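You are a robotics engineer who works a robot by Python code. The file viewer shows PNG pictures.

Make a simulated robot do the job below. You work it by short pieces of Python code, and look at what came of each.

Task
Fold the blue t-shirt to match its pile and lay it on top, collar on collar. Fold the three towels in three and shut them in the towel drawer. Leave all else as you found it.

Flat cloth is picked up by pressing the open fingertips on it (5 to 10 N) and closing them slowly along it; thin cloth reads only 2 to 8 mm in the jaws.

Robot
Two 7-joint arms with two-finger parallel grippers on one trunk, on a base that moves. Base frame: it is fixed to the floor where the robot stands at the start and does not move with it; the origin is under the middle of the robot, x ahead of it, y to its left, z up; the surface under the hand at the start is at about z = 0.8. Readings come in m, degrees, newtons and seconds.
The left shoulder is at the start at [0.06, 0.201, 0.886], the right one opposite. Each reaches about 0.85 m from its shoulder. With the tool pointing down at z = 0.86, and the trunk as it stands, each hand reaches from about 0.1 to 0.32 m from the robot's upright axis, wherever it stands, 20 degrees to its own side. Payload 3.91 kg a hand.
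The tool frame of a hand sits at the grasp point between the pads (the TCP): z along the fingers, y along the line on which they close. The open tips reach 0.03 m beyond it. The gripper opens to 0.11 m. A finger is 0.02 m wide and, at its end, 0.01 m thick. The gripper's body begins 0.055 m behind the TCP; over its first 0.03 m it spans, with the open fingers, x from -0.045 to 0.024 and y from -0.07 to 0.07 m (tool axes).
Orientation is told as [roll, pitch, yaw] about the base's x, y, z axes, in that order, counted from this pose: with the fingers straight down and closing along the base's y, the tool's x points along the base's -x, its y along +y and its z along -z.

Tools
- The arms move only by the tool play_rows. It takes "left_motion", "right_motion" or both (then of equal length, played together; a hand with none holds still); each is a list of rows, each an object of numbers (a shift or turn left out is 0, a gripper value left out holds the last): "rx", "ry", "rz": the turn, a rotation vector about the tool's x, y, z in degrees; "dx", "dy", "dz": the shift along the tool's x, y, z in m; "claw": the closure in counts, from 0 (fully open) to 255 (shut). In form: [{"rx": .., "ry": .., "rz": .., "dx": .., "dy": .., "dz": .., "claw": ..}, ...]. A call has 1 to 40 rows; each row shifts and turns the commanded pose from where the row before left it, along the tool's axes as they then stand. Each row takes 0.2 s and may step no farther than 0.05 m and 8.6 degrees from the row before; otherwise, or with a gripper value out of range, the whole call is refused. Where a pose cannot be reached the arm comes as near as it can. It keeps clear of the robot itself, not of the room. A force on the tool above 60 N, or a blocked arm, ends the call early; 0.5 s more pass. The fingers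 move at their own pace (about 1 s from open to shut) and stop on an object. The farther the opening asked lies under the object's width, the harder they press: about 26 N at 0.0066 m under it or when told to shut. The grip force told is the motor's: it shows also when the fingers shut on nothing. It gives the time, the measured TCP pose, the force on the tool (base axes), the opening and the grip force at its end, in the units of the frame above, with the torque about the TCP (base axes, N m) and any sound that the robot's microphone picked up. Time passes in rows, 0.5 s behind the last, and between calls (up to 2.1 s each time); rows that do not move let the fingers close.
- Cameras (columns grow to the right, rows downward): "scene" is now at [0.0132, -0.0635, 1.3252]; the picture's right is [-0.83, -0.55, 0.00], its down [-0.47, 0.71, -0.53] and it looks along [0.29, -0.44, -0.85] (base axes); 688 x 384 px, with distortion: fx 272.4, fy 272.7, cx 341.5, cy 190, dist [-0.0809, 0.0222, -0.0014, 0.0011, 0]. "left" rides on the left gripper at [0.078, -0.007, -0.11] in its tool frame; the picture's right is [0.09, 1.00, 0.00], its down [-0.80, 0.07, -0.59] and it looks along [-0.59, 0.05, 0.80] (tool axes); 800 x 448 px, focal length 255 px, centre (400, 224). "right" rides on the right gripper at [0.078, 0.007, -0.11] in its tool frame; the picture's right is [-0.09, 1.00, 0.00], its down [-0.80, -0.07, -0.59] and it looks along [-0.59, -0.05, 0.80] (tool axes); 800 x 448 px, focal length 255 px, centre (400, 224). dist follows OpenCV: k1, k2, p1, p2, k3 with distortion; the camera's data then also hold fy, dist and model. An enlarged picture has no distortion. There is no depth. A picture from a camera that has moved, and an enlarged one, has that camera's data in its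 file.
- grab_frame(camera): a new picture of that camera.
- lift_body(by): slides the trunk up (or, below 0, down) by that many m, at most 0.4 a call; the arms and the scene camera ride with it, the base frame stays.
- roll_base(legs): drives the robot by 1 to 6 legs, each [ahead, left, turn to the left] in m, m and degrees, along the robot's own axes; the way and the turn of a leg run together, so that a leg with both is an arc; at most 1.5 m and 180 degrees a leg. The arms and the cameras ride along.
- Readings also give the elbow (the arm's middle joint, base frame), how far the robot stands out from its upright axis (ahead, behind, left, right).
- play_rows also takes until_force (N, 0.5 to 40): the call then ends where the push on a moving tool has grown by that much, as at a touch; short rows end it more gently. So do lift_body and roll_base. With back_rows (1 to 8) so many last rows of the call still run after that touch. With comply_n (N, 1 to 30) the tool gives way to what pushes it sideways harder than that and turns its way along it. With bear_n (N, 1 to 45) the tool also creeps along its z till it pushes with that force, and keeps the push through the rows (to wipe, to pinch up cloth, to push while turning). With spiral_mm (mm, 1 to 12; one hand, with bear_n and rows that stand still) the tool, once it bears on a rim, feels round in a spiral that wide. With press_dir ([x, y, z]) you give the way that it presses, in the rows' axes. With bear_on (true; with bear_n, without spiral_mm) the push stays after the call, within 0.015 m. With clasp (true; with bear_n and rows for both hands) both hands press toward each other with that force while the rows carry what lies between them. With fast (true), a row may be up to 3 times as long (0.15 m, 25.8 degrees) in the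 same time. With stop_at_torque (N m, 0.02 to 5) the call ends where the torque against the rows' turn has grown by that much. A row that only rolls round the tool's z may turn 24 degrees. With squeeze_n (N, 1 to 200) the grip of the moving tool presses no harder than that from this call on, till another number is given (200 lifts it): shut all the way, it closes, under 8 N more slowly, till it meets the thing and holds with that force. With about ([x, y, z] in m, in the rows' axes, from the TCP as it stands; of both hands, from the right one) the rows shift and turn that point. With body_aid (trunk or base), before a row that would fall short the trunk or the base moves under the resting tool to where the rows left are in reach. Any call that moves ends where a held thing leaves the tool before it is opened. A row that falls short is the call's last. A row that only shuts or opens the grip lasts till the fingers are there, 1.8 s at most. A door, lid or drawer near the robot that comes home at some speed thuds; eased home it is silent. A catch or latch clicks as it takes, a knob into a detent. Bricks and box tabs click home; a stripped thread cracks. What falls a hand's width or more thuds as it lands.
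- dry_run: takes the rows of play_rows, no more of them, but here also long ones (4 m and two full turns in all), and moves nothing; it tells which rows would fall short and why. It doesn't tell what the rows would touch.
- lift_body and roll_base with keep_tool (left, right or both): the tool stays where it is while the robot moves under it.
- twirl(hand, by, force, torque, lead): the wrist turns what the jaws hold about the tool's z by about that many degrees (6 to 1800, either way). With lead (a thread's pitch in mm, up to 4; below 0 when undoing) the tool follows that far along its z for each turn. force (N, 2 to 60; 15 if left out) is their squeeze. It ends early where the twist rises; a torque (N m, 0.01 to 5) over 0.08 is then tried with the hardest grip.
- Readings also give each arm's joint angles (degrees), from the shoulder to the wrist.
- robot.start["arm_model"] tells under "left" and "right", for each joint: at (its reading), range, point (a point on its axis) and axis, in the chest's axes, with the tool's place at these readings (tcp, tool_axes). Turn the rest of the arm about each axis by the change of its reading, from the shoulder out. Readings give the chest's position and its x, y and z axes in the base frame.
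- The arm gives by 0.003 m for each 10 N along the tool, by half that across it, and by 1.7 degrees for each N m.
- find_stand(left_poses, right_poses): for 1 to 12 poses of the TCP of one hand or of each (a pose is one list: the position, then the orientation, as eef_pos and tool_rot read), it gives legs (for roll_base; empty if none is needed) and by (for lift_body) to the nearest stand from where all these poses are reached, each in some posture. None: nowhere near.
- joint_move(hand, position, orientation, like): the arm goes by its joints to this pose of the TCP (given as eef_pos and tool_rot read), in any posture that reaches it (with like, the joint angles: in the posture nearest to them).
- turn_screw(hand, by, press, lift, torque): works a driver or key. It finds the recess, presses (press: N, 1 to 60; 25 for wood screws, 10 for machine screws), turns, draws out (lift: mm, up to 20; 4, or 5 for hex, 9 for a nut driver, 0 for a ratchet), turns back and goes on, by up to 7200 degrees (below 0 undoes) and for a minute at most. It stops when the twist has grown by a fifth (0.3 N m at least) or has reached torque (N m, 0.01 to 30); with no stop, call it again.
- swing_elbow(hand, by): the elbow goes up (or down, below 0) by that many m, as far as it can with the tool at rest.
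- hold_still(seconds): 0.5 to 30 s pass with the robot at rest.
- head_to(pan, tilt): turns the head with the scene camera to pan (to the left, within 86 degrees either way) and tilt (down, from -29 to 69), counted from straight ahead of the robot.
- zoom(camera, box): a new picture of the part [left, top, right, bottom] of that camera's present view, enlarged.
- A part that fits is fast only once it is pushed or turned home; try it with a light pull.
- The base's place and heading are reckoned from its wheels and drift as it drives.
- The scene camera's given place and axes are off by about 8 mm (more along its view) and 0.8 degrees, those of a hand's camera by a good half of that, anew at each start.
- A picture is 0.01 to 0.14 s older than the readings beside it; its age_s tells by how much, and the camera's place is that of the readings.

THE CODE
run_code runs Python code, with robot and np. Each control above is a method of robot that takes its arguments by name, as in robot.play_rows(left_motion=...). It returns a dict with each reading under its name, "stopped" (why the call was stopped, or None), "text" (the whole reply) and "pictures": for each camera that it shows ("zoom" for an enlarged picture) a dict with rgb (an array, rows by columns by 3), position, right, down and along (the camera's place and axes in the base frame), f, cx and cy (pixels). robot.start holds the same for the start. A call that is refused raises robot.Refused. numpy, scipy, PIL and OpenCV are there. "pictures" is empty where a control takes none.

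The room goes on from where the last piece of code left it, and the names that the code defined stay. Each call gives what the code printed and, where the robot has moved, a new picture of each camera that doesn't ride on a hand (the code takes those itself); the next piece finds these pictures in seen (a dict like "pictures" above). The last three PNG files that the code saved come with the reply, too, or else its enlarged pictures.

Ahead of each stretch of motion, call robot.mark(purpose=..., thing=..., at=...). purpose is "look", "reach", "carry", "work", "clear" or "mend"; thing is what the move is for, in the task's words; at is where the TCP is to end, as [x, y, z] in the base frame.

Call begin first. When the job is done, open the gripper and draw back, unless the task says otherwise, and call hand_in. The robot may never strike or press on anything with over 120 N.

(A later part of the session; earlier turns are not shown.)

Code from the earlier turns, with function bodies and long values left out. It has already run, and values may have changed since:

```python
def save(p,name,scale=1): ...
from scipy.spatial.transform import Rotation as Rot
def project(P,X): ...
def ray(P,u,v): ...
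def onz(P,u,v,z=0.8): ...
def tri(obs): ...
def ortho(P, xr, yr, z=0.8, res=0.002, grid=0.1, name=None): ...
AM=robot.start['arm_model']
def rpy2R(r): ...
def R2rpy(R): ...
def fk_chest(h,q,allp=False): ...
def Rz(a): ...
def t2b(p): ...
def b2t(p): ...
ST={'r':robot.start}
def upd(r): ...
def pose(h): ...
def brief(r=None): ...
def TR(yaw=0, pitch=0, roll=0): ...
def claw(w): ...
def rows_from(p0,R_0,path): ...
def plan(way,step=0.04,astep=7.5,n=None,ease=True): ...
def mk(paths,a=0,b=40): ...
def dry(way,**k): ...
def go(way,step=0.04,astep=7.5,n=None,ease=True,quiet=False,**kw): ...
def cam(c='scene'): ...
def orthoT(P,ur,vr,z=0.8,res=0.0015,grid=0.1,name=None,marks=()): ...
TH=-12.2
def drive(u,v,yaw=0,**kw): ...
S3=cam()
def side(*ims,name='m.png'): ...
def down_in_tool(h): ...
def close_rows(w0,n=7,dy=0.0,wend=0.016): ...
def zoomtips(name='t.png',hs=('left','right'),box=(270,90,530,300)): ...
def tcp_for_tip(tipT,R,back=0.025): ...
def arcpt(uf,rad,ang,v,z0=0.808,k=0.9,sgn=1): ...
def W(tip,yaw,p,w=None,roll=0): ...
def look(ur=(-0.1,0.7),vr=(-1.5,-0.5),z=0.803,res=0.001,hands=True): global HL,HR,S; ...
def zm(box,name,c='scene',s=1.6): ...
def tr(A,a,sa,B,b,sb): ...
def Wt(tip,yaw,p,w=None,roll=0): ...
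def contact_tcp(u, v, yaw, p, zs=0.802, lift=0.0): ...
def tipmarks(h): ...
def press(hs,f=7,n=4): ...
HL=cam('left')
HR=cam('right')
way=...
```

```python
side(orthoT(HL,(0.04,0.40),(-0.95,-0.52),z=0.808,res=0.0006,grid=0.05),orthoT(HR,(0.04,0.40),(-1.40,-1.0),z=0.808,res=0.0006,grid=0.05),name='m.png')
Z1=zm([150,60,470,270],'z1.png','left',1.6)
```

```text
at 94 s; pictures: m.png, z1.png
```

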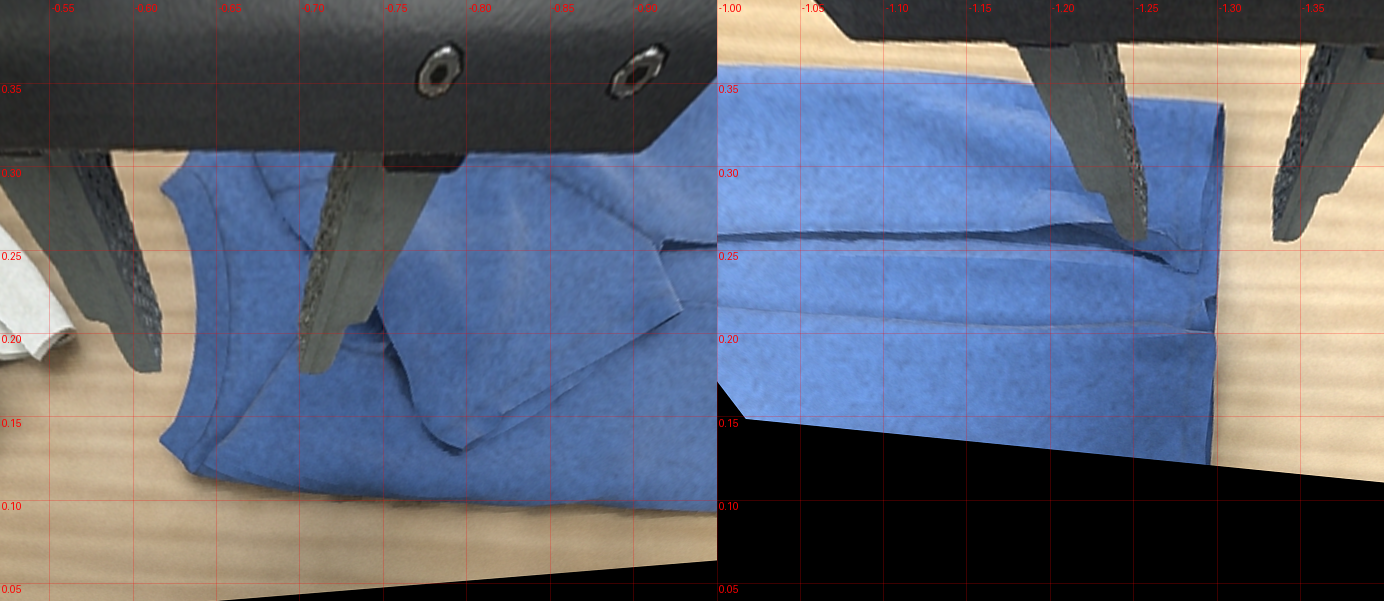

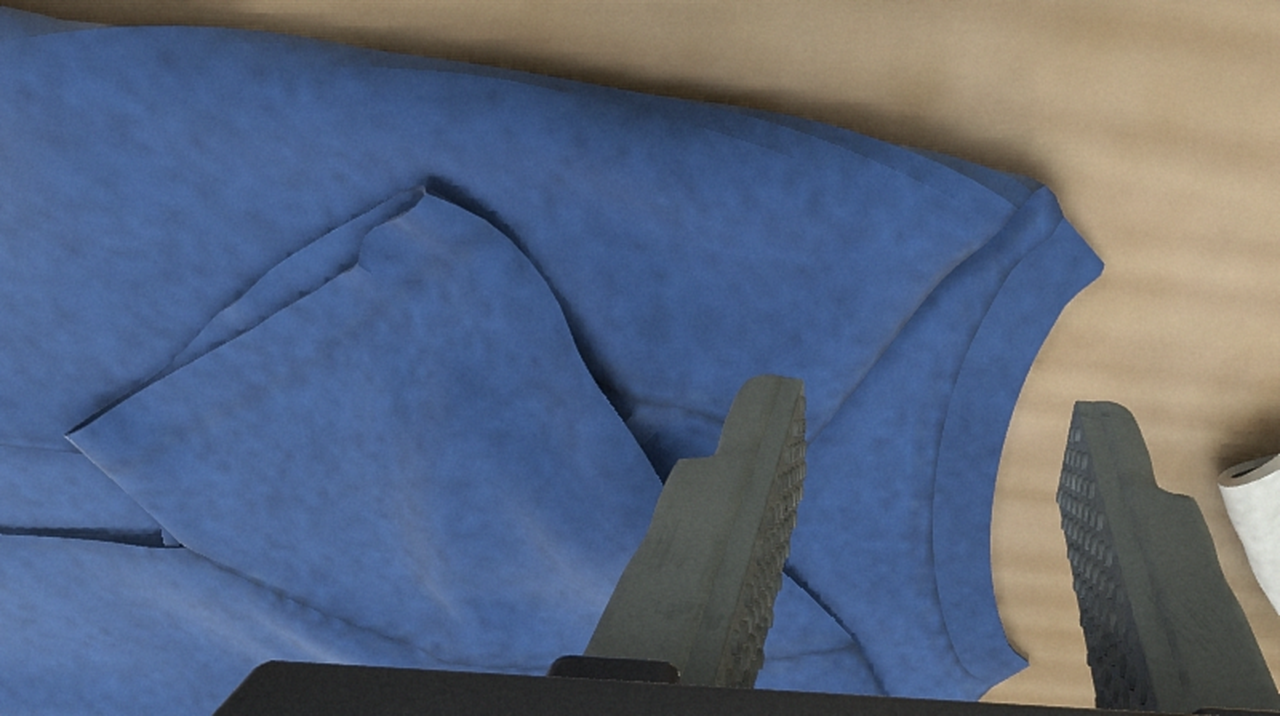

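```python
way={'left':[Wt([0.16,-0.708,0.85],0,0,0.035),Wt([0.158,-0.708,0.808],0,0,0.035)]}
robot.mark(purpose='work',thing='the blue t-shirt (even out the near shoulder)',at=t2b([0.11,-0.708,0.84]).round(3).tolist())
go(way,step=0.025,quiet=True)
way={'left':[Wt([0.135,-0.706,0.807],0,4),Wt([0.112,-0.704,0.807],0,8),Wt([0.108,-0.704,0.85],0,6),Wt([0.13,-0.74,0.91],0,0,0.045)]}
go(way,step=0.015)
HL=cam('left'); orthoT(HL,(0.04,0.40),(-1.05,-0.52),z=0.808,res=0.0006,grid=0.05,name='m.png')
from scipy.optimize import least_squares
def chest_at(u,v,yaw=0,z=None):
    z=ST['r']['chest position'][2] if z is None else z
    return t2b([u,v,z]),Rz(TH+yaw)
def chest_now():
    r=ST['r']; return np.array(r['chest position']),np.array(r['chest axes']).T
def ik(h,p,R,ch=None,q0=None,elb=None,we=0.05):
    c,Rc=ch or chest_now(); pc=Rc.T@(p-c); Rt=Rc.T@R
    lo,hi=np.array(AM[h]['range']).T; q0=np.clip(np.array(ST['r'][h+'_joint angles'] if q0 is None else q0,float),lo+1,hi-1)
    def f(q):
        a,B,pts,_=fk_chest(h,q,True)
        e=[(a-pc)*10,Rot.from_matrix(B.T@Rt).as_rotvec()*2,(q-q0)*2e-5]
        if elb is not None: e.append((pts[3]-np.array(elb))*we)
        return np.concatenate(e)
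    s=least_squares(f,q0,bounds=(lo,hi)); a,B,pts,_=fk_chest(h,s.x,True)
    return s.x,np.linalg.norm(a-pc),np.degrees(Rot.from_matrix(B.T@Rt).magnitude()),np.array([Rc@x+c for x in list(pts[[1,3,5]])+[a]])
def segd(a,b,c,d):
    t=np.linspace(0,1,25)[:,None]; A=a+(b-a)*t; B=c+(d-c)*t
    return np.linalg.norm(A[:,None]-B[None],axis=-1).min()
def armgap(L,R): return min(segd(L[i],L[i+1],R[j],R[j+1]) for i in range(3) for j in range(3))
QL=[-30,35,-10,85,-12,65,30]; QR=[-20,35,-10,95,-20,55,20]
def chk(Lp,Rp,ch=None,ql=None,qr=None,el=(0.15,0.45,0.2),er=(0.15,-0.45,0.2),we=0.05):
    a=ik('left',Lp[0],Lp[1],ch,ql or QL,el,we); b=ik('right',Rp[0],Rp[1],ch,qr or QR,er,we)
    print('L',a[0].round(0),'err %.3f %.1f'%a[1:3],'elb',b2t(a[3][1]).round(2),'| R',b[0].round(0),'err %.3f %.1f'%b[1:3],'elb',b2t(b[3][1]).round(2),'gap %.3f'%armgap(a[3],b[3]))
    return a,b
for vb in(-1.04,-1.15):
    chk(Wt([0.305,-1.265,0.803],0,5),Wt([0.135,-1.265,0.803],0,18),chest_at(-0.228,vb))
for vb in(-0.9,-0.8,-0.7):
    for ro in (-40,0): chk(Wt([0.305,-0.68,0.83],0,5,roll=ro),Wt([0.135,-0.68,0.83],0,18,roll=ro),chest_at(-0.228,vb))
print((Rz(TH).T@TR(0,0,-40))[:,2])
print('chair',b2t(onz(S3,541,137,0.1)),b2t(onz(S3,570,176,0.0)),b2t(onz(S3,520,128,0.03)))
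```

```text
t 98.5 stopped None base [-0.0398, -0.9368, -12.7] chest z 1.0651
  left T [ 0.1297 -0.7398  0.9404] rot [-0.3, 0.1, -12.1] F [-0.1, -0.6, -0.3] w 0.0449 g 0.0 q [-49.4, 47.9, -87.5, 120.8, 41.6, 51.0, -56.9] elb [-0.   -0.94  1.34]
  right T [ 0.2189 -1.299   0.9295] rot [-0.2, -0.3, -12.7] F [0.2, 0.1, 0.3] w 0.0451 g 0.0 q [1.9, 27.9, -2.7, 105.4, -26.0, 47.8, 13.8] elb [-0.01 -1.35  1.34]
  >> left joints allow a turn about the tool's z of: [170.0, -250.0]
L [-32.  93.  33.  33. -56.  74.  58.] err 0.000 0.0 elb [ 0.12 -1.01  1.11] | R [ 45.  42.  40. 138.  66. -43. -90.] err 0.000 0.0 elb [-0.01 -1.48  1.25] gap 0.176
L [-16.  79.  34.  63. -62.  65.  64.] err 0.000 0.0 elb [ 0.15 -1.01  1.16] | R [  21.   54.   41.  135. -110.   56.  109.] err 0.000 0.0 elb [ 0.09 -1.51  1.22] gap 0.176
L [ 39.  54.  29.  82.  -4.  51. -20.] err 0.000 0.0 elb [ 0.04 -0.47  1.19] | R [-56. 102.  32.  31. -68. 110.  84.] err 0.000 0.0 elb [ 0.02 -0.82  1.09] gap 0.135
L [ 27.  53.  38.  91. -64.  57.  40.] err 0.000 0.0 elb [ 0.07 -0.51  1.22] | R [-37.  75.  34.  85. -76.  63. 106.] err 0.000 0.0 elb [ 0.09 -0.95  1.21] gap 0.161
L [ 32.  57.  33.  88. -10.  41.  -7.] err 0.000 0.0 elb [ 0.07 -0.39  1.19] | R [-40.  87.  33.  69. -69. 102. 100.] err 0.000 0.0 elb [ 0.09 -0.8   1.16] gap 0.155
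L [ 15.  58.  38.  90. -66.  60.  53.] err 0.000 0.0 elb [ 0.11 -0.47  1.21] | R [-23.  67.  37. 105. -85.  61. 113.] err 0.000 0.0 elb [ 0.12 -0.93  1.23] gap 0.176
L [ 21.  62.  34.  89. -18.  33.   8.] err 0.000 0.0 elb [ 0.11 -0.34  1.18] | R [-27.  79.  35.  92. -74.  98. 109.] err 0.000 0.0 elb [ 0.13 -0.78  1.18] gap 0.174
L [  2.  65.  37.  82. -65.  62.  61.] err 0.000 0.0 elb [ 0.14 -0.44  1.2 ] | R [ -7.  60.  41. 121. -93.  60. 115.] err 0.000 0.0 elb [ 0.12 -0.93  1.24] gap 0.176
[-2.76984068e-17 -6.42787610e-01 -7.66044443e-01]
chair [ 1.42203751 -2.73731173  0.1       ] [ 1.06356258 -2.862965    0.        ] [ 1.63536125 -2.67976982  0.03      ]
at 99 s; pictures: scene, m.png
```

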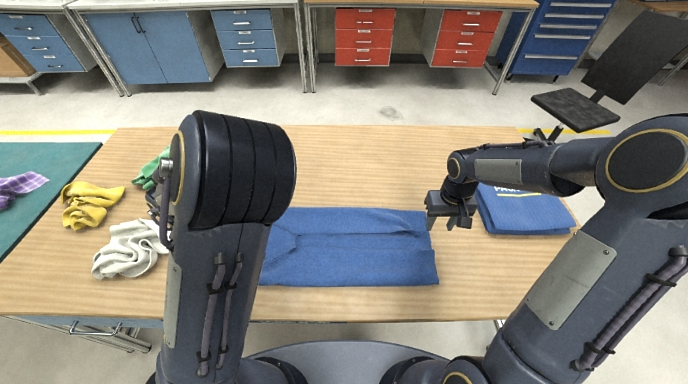

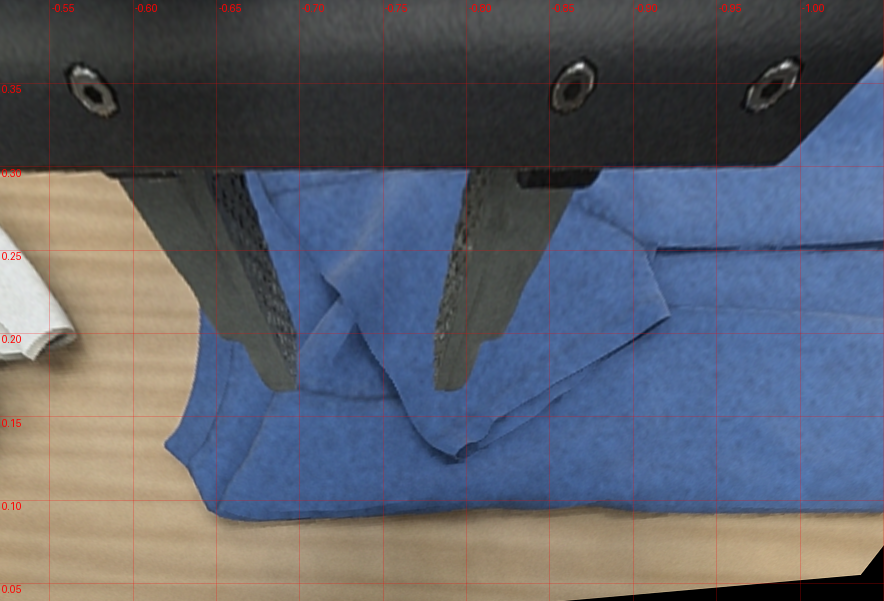

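```python
pl,Rl=contact_tcp(0.302,-1.263,0,4,lift=0.05); pr,Rr_=contact_tcp(0.135,-1.260,0,15,lift=0.05)
robot.mark(purpose='reach',thing='the blue t-shirt (hem)',at=(pr-[0,0,0.05]).round(3).tolist())
go({'right':[(pr,Rr_,0.05)]})
q,e1,e2,pts=ik('left',pl,Rl,None,QL,(0.2,0.1,0.2),0.05); print(q.round(0),e1,e2,b2t(pts[1]))
try:
    r=upd(robot.joint_move(hand='left',position=pl.tolist(),orientation=R2rpy(Rl).tolist(),like=q.tolist())); brief()
except robot.Refused as e: print(e)
HL=cam('left'); HR=cam('right')
side(orthoT(HL,(0.2,0.40),(-1.38,-1.15),z=0.806,res=0.0004,grid=0.02,marks=tipmarks('left')),orthoT(HR,(0.04,0.24),(-1.38,-1.15),z=0.806,res=0.0004,grid=0.02,marks=tipmarks('right')),name='m.png')
```

```text
t 99.6 stopped None base [-0.0398, -0.9368, -12.7] chest z 1.0651
  left T [ 0.1297 -0.7396  0.9401] rot [-0.3, 0.1, -12.1] F [0.1, -0.5, -0.2] w 0.0449 g 0.1 q [-49.3, 47.9, -87.4, 120.8, 41.6, 50.9, -56.9] elb [-0.   -0.94  1.34]
  right T [ 0.1366 -1.2604  0.8842] rot [0.1, -14.8, -11.9] F [0.0, 0.3, 0.6] w 0.05 g 0.0 q [-18.8, 24.8, -24.2, 134.6, -54.0, 10.7, 47.1] elb [-0.03 -1.3   1.37]
  >> right joints allow a turn about the tool's z of: [250.0, -240.0]
[-43.  87.  -9.  30.  -9.  74.  45.] 7.403513910786441e-06 0.002092559807557967 [ 0.07819639 -1.0513675   1.15998645]
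t 103.2 stopped None base [-0.0398, -0.9368, -12.7] chest z 1.0655
  left T [ 0.3102 -1.263   0.8824] rot [0.1, -3.8, -12.1] F [0.0, -0.2, 0.0] w 0.0449 g 0.1 q [-43.5, 86.5, -9.0, 31.3, -8.9, 73.1, 45.1] elb [ 0.08 -1.05  1.16]
  right T [ 0.1376 -1.2615  0.8837] rot [0.1, -14.7, -11.9] F [-0.2, 0.0, 0.4] w 0.05 g 0.1 q [-17.7, 24.8, -22.9, 134.4, -55.3, 11.3, 48.4] elb [-0.03 -1.31  1.37]
at 103 s; pictures: scene, m.png
```

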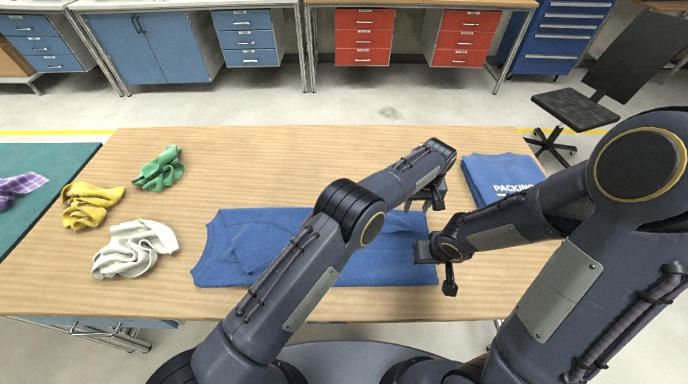

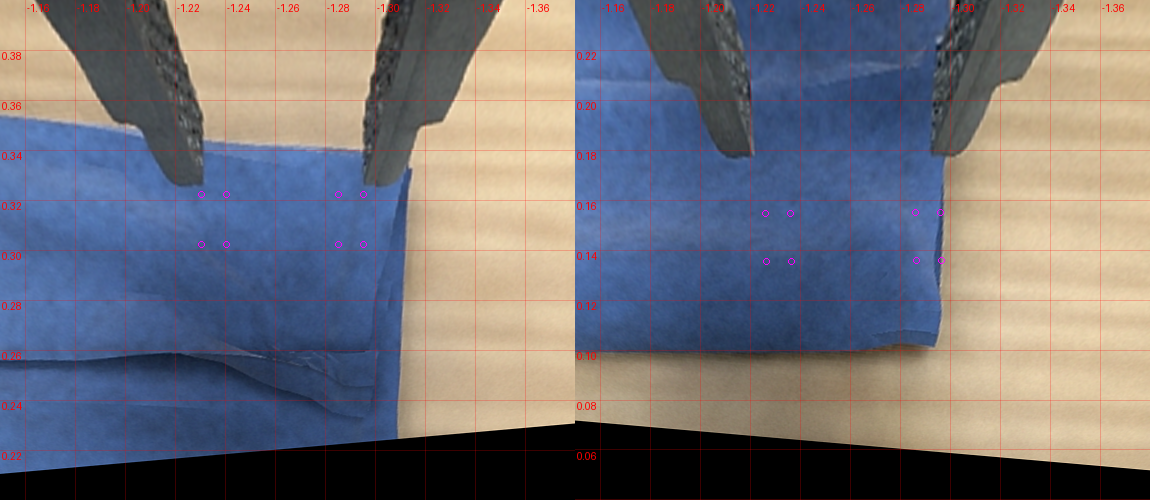

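```python
S=cam(); orthoT(S,(0,0.5),(-1.4,-0.5),z=0.806,res=0.0009,name='o0.png')
pl,Rl=contact_tcp(0.298,-1.262,0,4,lift=0.005); pr,Rr_=contact_tcp(0.135,-1.258,0,15,lift=0.005)
go({'left':[(pl,Rl,0.05)],'right':[(pr,Rr_,0.05)]},step=0.014,quiet=True)
press(['left','right']); brief()
r=upd(robot.play_rows(left_motion=close_rows(0.05,n=4,dy=0.015,wend=0.02),right_motion=close_rows(0.05,n=4,dy=0.015,wend=0.02))); brief()
zoomtips()
```

```text
t 106.6 stopped None base [-0.0398, -0.9368, -12.7] chest z 1.0663
  left T [ 0.3062 -1.2618  0.8344] rot [-0.3, -4.2, -12.0] F [-1.3, 0.7, 7.7] w 0.0502 g 0.2 q [-42.7, 89.5, -9.2, 34.2, -9.0, 66.5, 45.8] elb [ 0.08 -1.05  1.15]
  right T [ 0.1366 -1.2573  0.8361] rot [-0.3, -15.1, -12.3] F [0.5, -0.6, 5.1] w 0.05 g 0.1 q [-33.2, 44.3, -44.6, 134.6, -59.4, -10.6, 59.6] elb [ 0.03 -1.2   1.34]
  >> right joints allow a turn about the tool's z of: [260.0, -110.0]
t 113.1 stopped None base [-0.0398, -0.9368, -12.7] chest z 1.0662
  left T [ 0.3061 -1.2465  0.8347] rot [-0.5, -4.3, -12.6] F [0.1, -0.1, 7.2] w 0.008 g 21.7 q [-42.1, 86.5, -9.4, 40.2, -9.3, 63.3, 44.7] elb [ 0.08 -1.05  1.16]
  right T [ 0.1366 -1.2424  0.836 ] rot [0.0, -15.2, -12.5] F [0.5, -0.6, 8.8] w 0.0065 g 8.4 q [-35.5, 45.2, -43.5, 134.6, -56.9, -10.1, 60.4] elb [ 0.03 -1.19  1.34]
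  >> left joints allow a turn about the tool's z of: [230.0, -140.0] | right joints allow a turn about the tool's z of: [250.0, -100.0]
at 113 s; pictures: scene, o0.png, t.png
```

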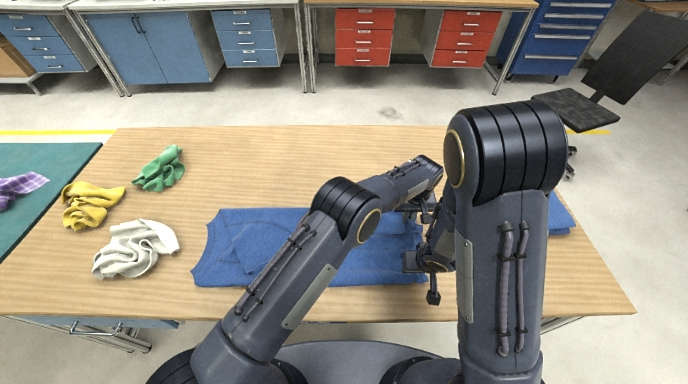

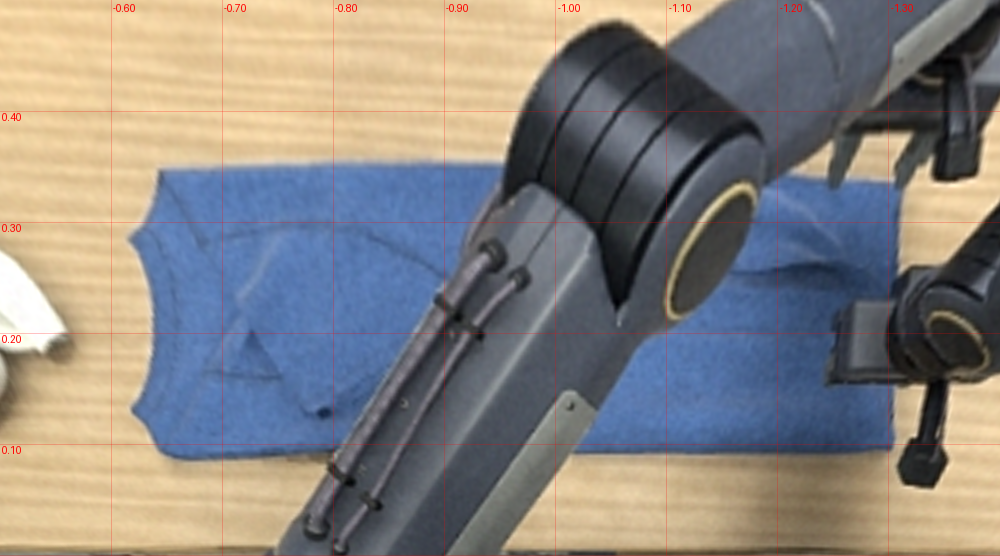

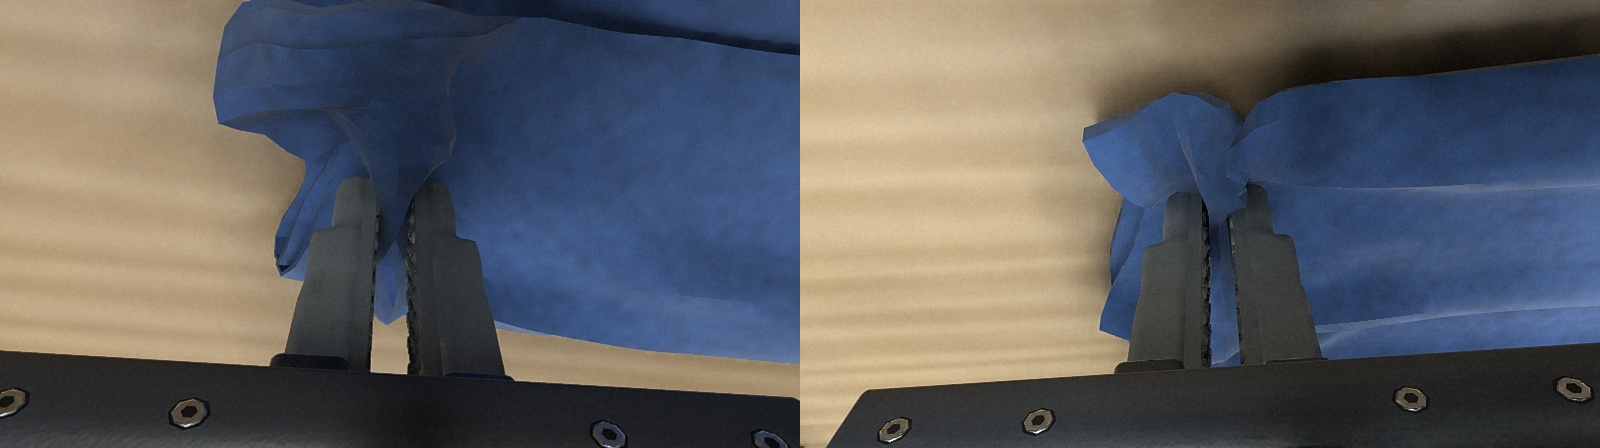

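```python
uL,uR=0.308,0.143
def pair(v,z,roll,pl=4,pr=15,w=None): return W([uL,v,z],0,pl,w,roll),W([uR,v,z],0,pr,w,roll)
def both(*ps): return {'left':[p[0] for p in ps],'right':[p[1] for p in ps]}
way=both(pair(-1.228,0.85,0),pair(-1.17,0.935,-6),pair(-1.09,0.985,-14))
dry(way,step=0.03)
robot.mark(purpose='work',thing='the blue t-shirt (fold the hem up to the shoulders)',at=pair(-0.70,0.845,-40)[1][0].round(3).tolist())
go(way,step=0.03)
drive(-0.232,-0.80)
look(ur=(-0.1,0.6),vr=(-1.4,-0.4))
```

```text
rows 10 every row is in reach
t 116.2 stopped None base [-0.0398, -0.9368, -12.7] chest z 1.0662
  left T [ 0.3057 -1.0854  1.0053] rot [-13.5, -3.7, -11.9] F [-0.5, -0.9, -0.2] w 0.0077 g 20.6 q [-29.7, 47.5, -4.7, 74.6, -4.8, 57.6, 28.4] elb [ 0.05 -0.88  1.32]
  right T [ 0.1362 -1.0832  1.0058] rot [-14.0, -14.8, -11.9] F [-0.4, -0.2, -0.1] w 0.0048 g 4.0 q [-52.1, 28.0, -9.9, 114.5, -37.0, 56.8, 67.4] elb [-0.07 -1.23  1.39]
  >> left joints allow a turn about the tool's z of: [230.0, -170.0] | right joints allow a turn about the tool's z of: [140.0, -260.0]
t 118.2 stopped None base [0.0089, -0.7011, -12.0] chest z 1.0662
  left T [ 0.3004 -0.838   1.0055] rot [-13.6, -3.6, -11.5] F [-0.4, -0.3, -0.6] w 0.0078 g 21.0 q [-29.6, 47.4, -4.6, 74.7, -4.7, 57.5, 28.3] elb [ 0.04 -0.63  1.32]
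  right T [ 0.1317 -0.8373  1.0057] rot [-14.0, -14.8, -11.5] F [-0.1, -0.4, 0.0] w 0.0048 g 4.2 q [-52.0, 28.0, -10.0, 114.6, -37.0, 56.8, 67.4] elb [-0.07 -0.98  1.39]
base in T [-0.23  -0.799  0.   ]
at 119 s; pictures: scene, o1.png, h.png
```

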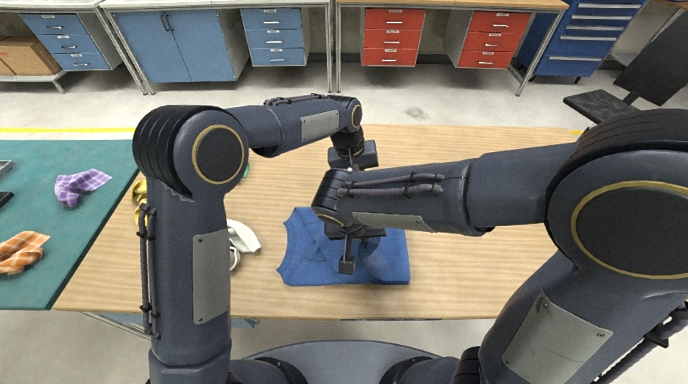

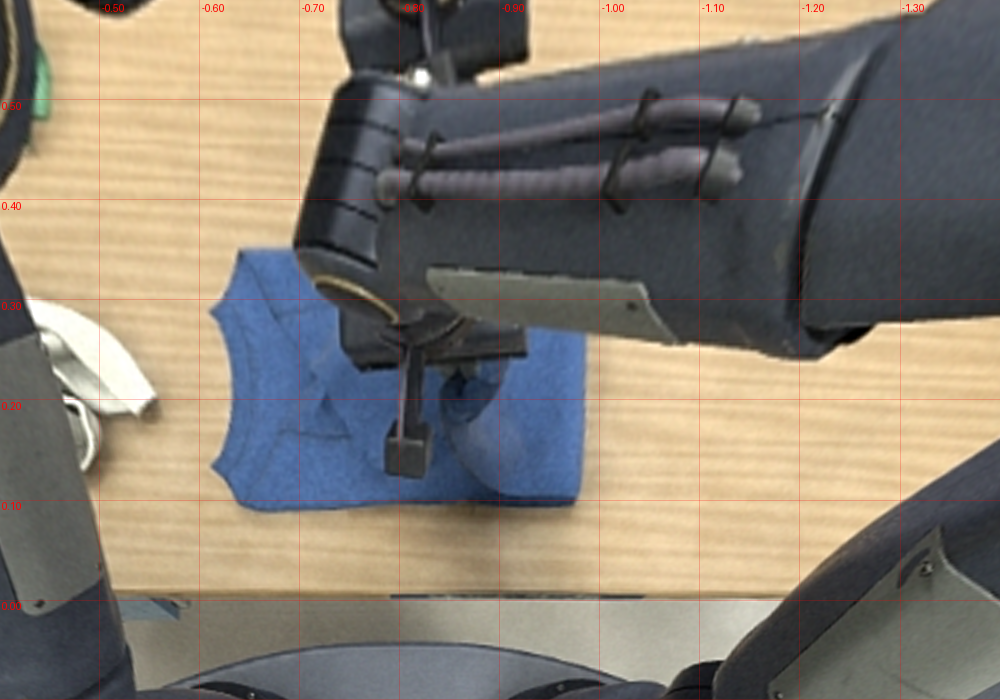

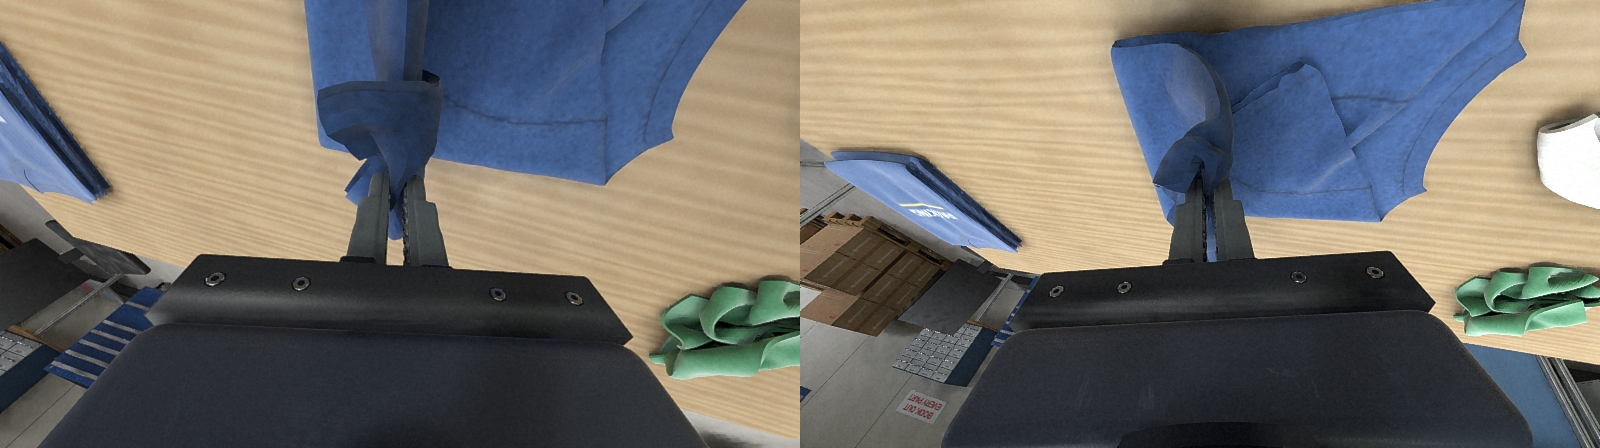

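```python
uL,uR=0.306,0.141
way=both(pair(-0.775,0.935,-25),pair(-0.725,0.885,-35),pair(-0.70,0.85,-40))
dry(way,step=0.025,astep=5)
go(way,step=0.025,astep=5)
look(ur=(-0.1,0.6),vr=(-1.3,-0.4))
side(orthoT(HL,(0.15,0.42),(-1.05,-0.55),z=0.815,res=0.0007,grid=0.05),orthoT(HR,(0.02,0.3),(-1.05,-0.55),z=0.815,res=0.0007,grid=0.05),name='m.png')
```

```text
rows 10 every row is in reach
t 122.3 stopped None base [0.0089, -0.7012, -12.0] chest z 1.0662
  left T [ 0.305  -0.683   0.8688] rot [-40.0, -3.9, -12.0] F [-0.4, -0.1, -0.3] w 0.0075 g 20.1 q [16.2, 52.2, 15.2, 87.8, 12.6, 41.0, -18.5] elb [ 0.08 -0.45  1.24]
  right T [ 0.1361 -0.6819  0.8684] rot [-39.9, -14.8, -12.0] F [-0.6, 0.1, -0.1] w 0.0048 g 3.9 q [-62.1, 77.2, -9.2, 73.9, -31.7, 79.6, 80.0] elb [-0.02 -0.75  1.24]
  >> left joints allow a turn about the tool's z of: [200.0, -220.0] | right joints allow a turn about the tool's z of: [120.0, -270.0]
at 122 s; pictures: scene, o1.png, h.png, m.png
```

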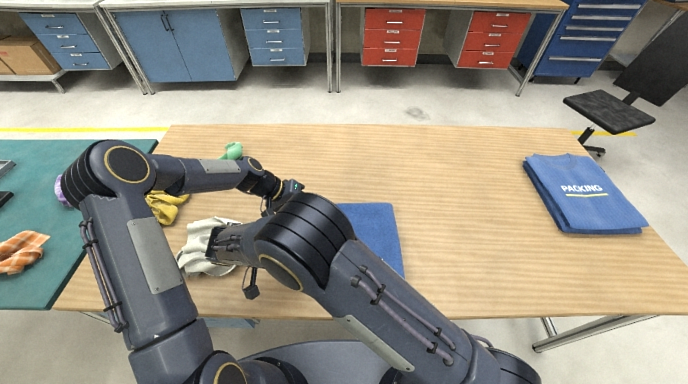

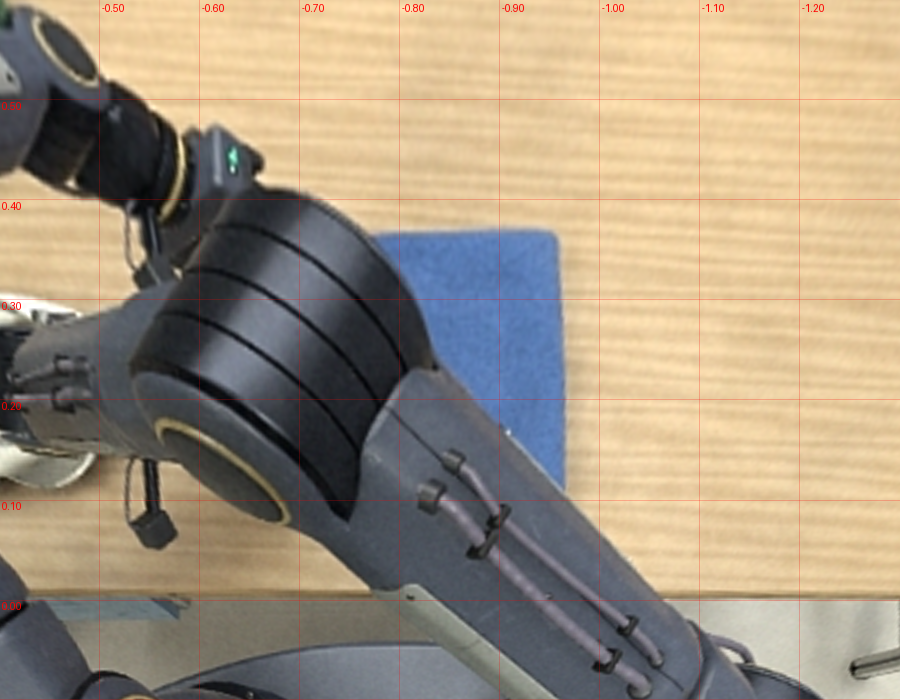

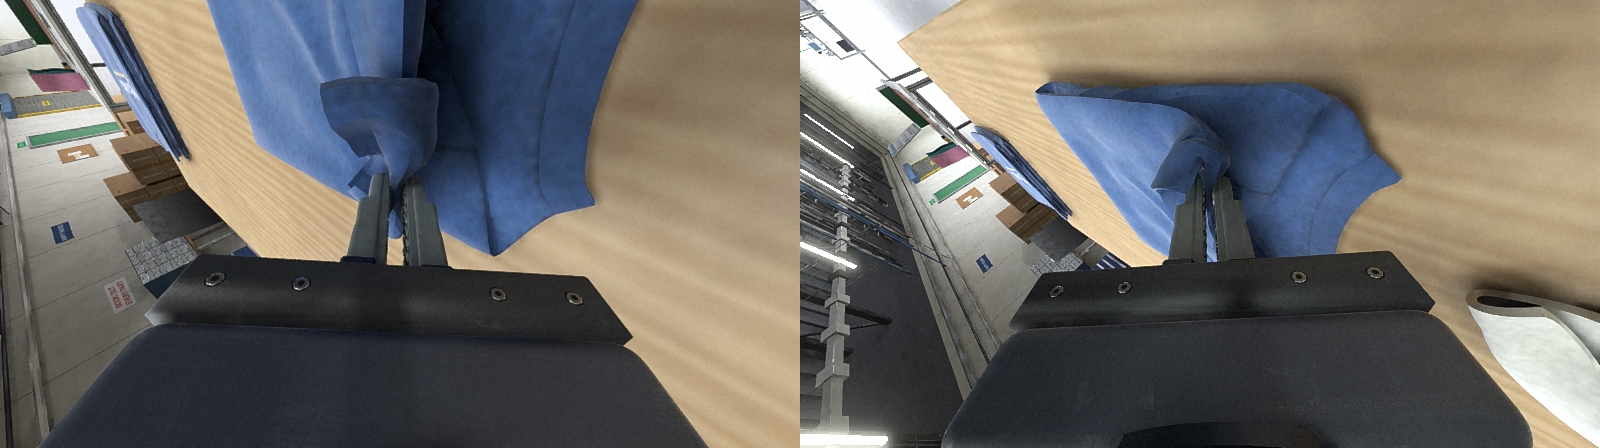

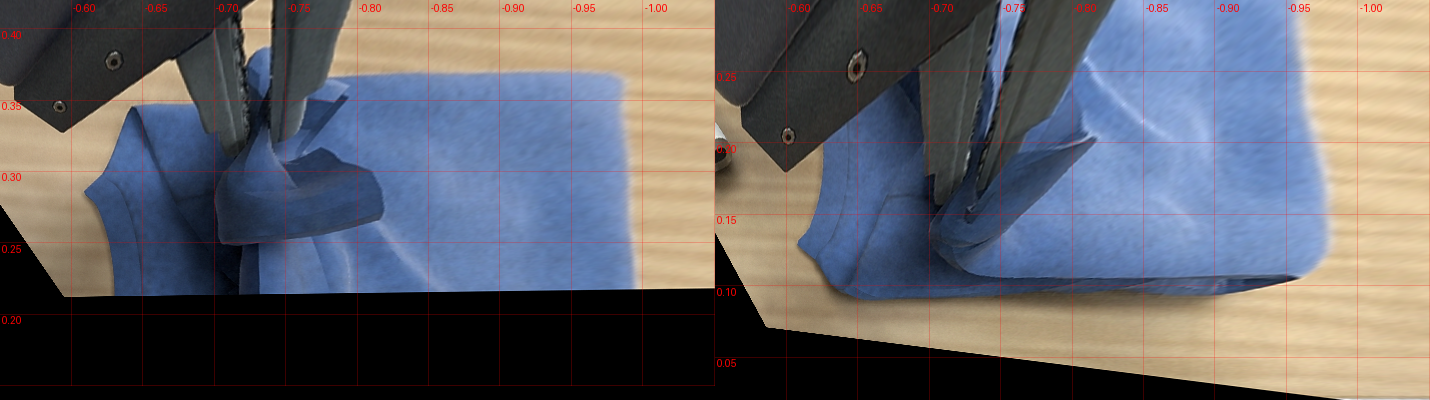

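```python
def pairt(v,z,roll,pl=4,pr=15,w=None): return Wt([uL,v,z],0,pl,w,roll),Wt([uR,v,z],0,pr,w,roll)
way=both(pairt(-0.705,0.836,-20,w=0.05))
go(way,n=5,quiet=True)
way=both(pairt(-0.700,0.823,-3,w=0.05),pairt(-0.66,0.819,0),pairt(-0.615,0.816,0),pairt(-0.592,0.822,0),pairt(-0.60,0.865,0),pairt(-0.66,0.91,0))
dry(way,step=0.016,astep=5)
go(way,step=0.016,astep=5)
look(ur=(-0.1,0.6),vr=(-1.3,-0.4))
side(orthoT(HL,(0.15,0.42),(-1.05,-0.55),z=0.815,res=0.0007,grid=0.05),orthoT(HR,(0.02,0.3),(-1.05,-0.55),z=0.815,res=0.0007,grid=0.05),name='m.png')
```

```text
rows 21 every row is in reach
t 129.2 stopped None base [0.0089, -0.7012, -12.0] chest z 1.0663
  left T [ 0.3033 -0.6608  0.9404] rot [0.2, -4.4, -12.5] F [-0.2, 0.1, -0.1] w 0.05 g 0.1 q [-23.8, 43.8, -18.6, 87.3, -10.4, 50.1, 15.5] elb [ 0.04 -0.6   1.33]
  right T [ 0.1328 -0.6606  0.9394] rot [0.1, -15.0, -12.5] F [0.0, 0.2, 0.2] w 0.0503 g 0.1 q [-54.8, 49.7, -1.8, 98.7, -33.7, 43.8, 78.6] elb [-0.02 -0.87  1.34]
  >> left joints allow a turn about the tool's z of: [220.0, -130.0] | right joints allow a turn about the tool's z of: [150.0, -270.0]
at 129 s; pictures: scene, o1.png, h.png, m.png
```

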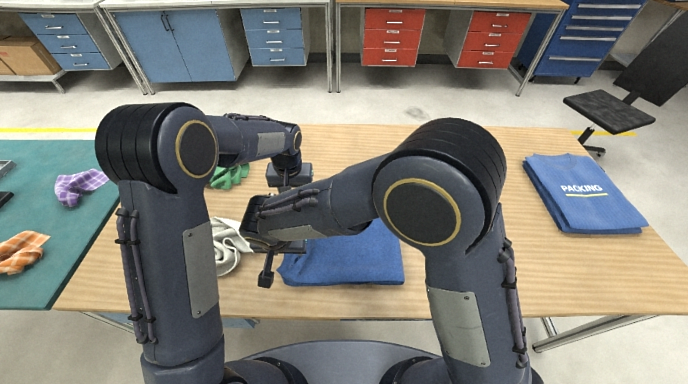

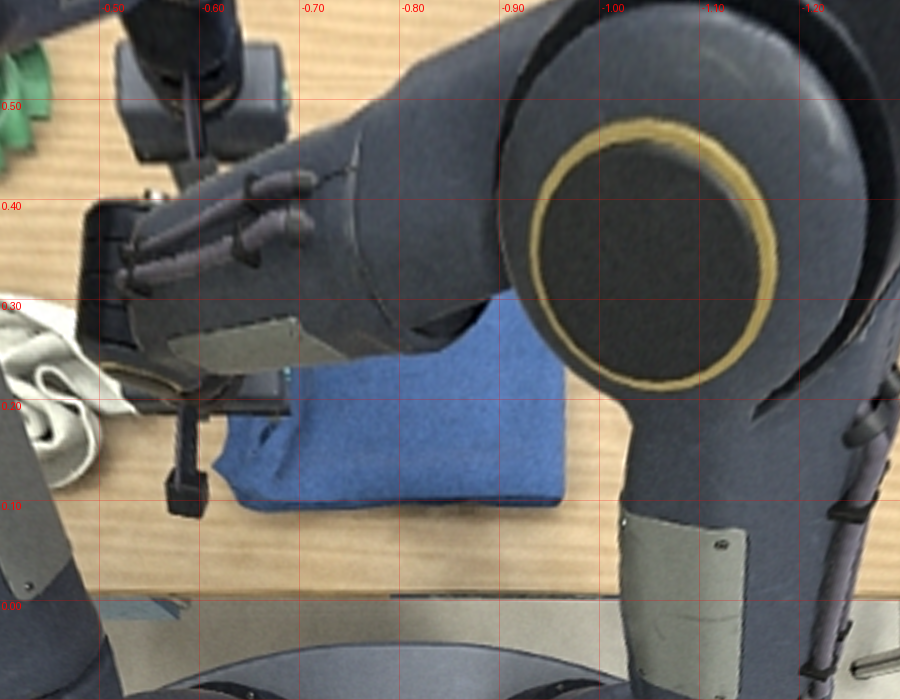

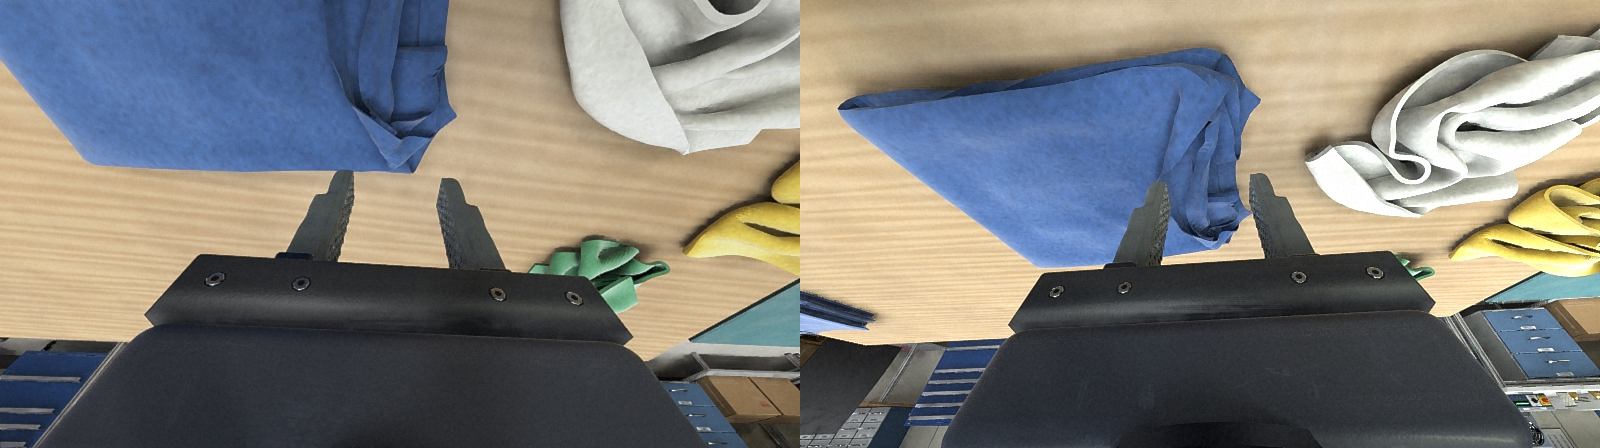

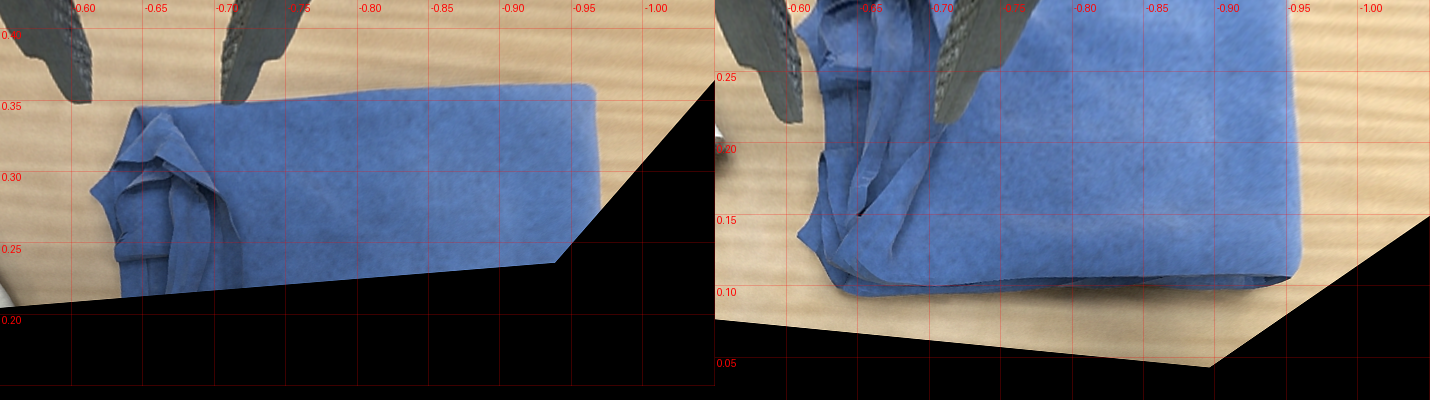

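```python
ZL=zm([280,0,500,190],'z1.png','left',1.5); ZR=zm([300,30,500,260],'z2.png','right',1.5)
```

```text
at 129 s; pictures: z1.png, z2.png
```

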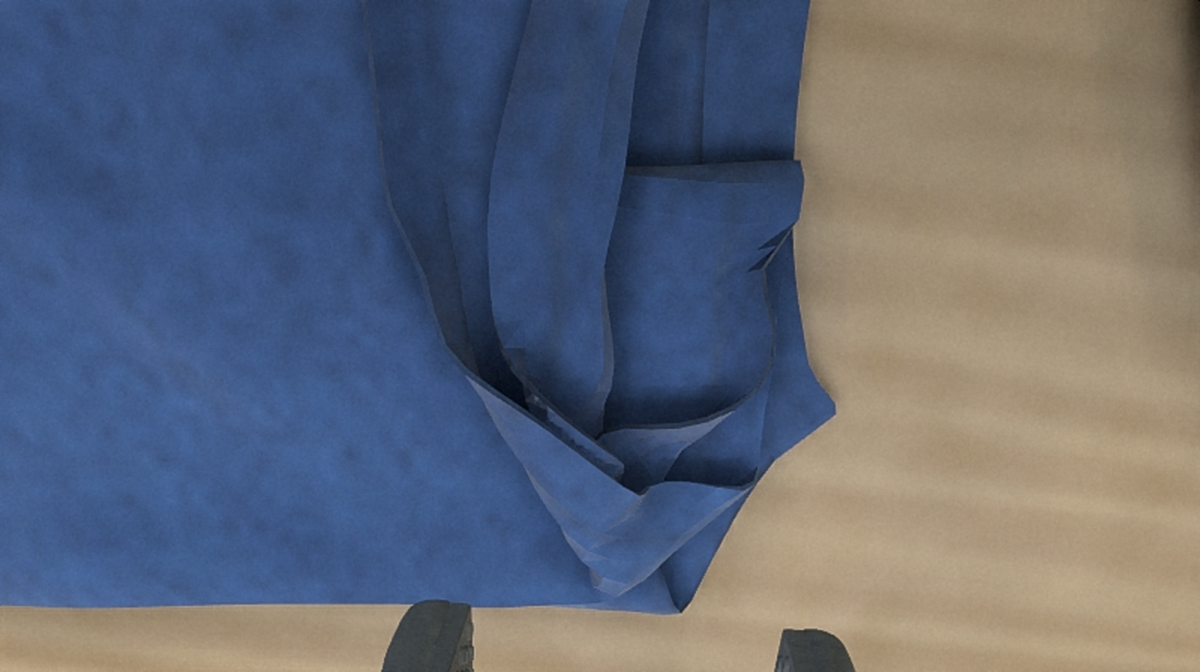

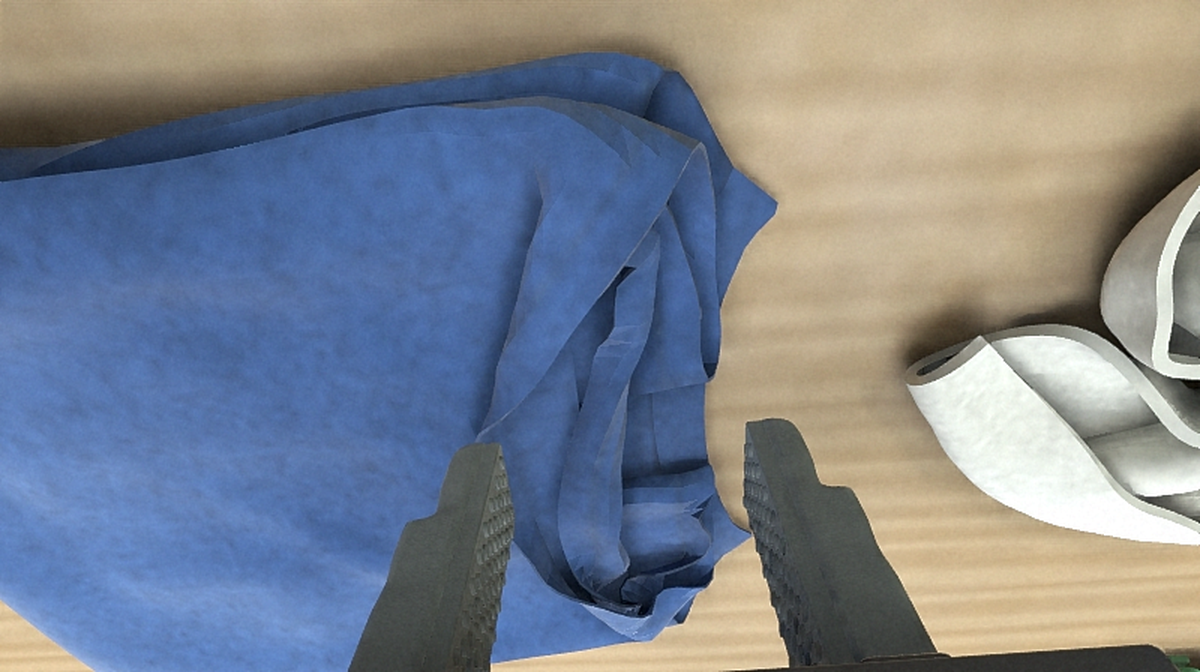

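```python
way={'left':[Wt([0.26,-0.72,0.905],-45,0,0.06),Wt([0.228,-0.745,0.86],-85,0,0.06),Wt([0.228,-0.742,0.826],-85,0,0.06)],
     'right':[Wt([0.09,-0.80,0.92],0,12,0.06),Wt([0.07,-0.88,0.92],0,12,0.06),Wt([0.07,-0.90,0.92],0,12,0.06)]}
dry(way)
robot.mark(purpose='work',thing='the blue t-shirt (smooth the hem)',at=t2b([0.228,-0.61,0.85]).round(3).tolist())
go(way,step=0.03,quiet=True)
way={'left':[Wt([0.228,-0.69,0.821],-85,5),Wt([0.228,-0.645,0.817],-85,14),Wt([0.228,-0.615,0.817],-85,18),Wt([0.235,-0.61,0.86],-75,12),Wt([0.30,-0.66,0.91],-20,4,0.06)]}
go(way,step=0.018)
look(ur=(-0.1,0.6),vr=(-1.3,-0.4))
ZL=zm([200,0,520,200],'z1.png','left',1.5)
```

```text
rows 15 every row is in reach
t 138.5 stopped None base [0.0089, -0.7012, -12.0] chest z 1.0664
  left T [ 0.2984 -0.6588  0.9395] rot [-0.1, -4.0, -32.0] F [-0.3, -0.4, -0.5] w 0.06 g 0.1 q [-16.4, 41.9, -8.7, 88.3, -17.1, 50.7, 0.1] elb [ 0.04 -0.57  1.32]
  right T [ 0.0647 -0.8991  0.9494] rot [-0.1, -12.3, -11.9] F [0.3, 0.4, 0.2] w 0.0604 g 0.1 q [-40.3, 15.5, -9.0, 138.8, -41.9, 32.7, 66.3] elb [-0.1  -1.05  1.39]
  >> left joints allow a turn about the tool's z of: [200.0, -220.0]
at 139 s; pictures: scene, o1.png, h.png, z1.png
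```

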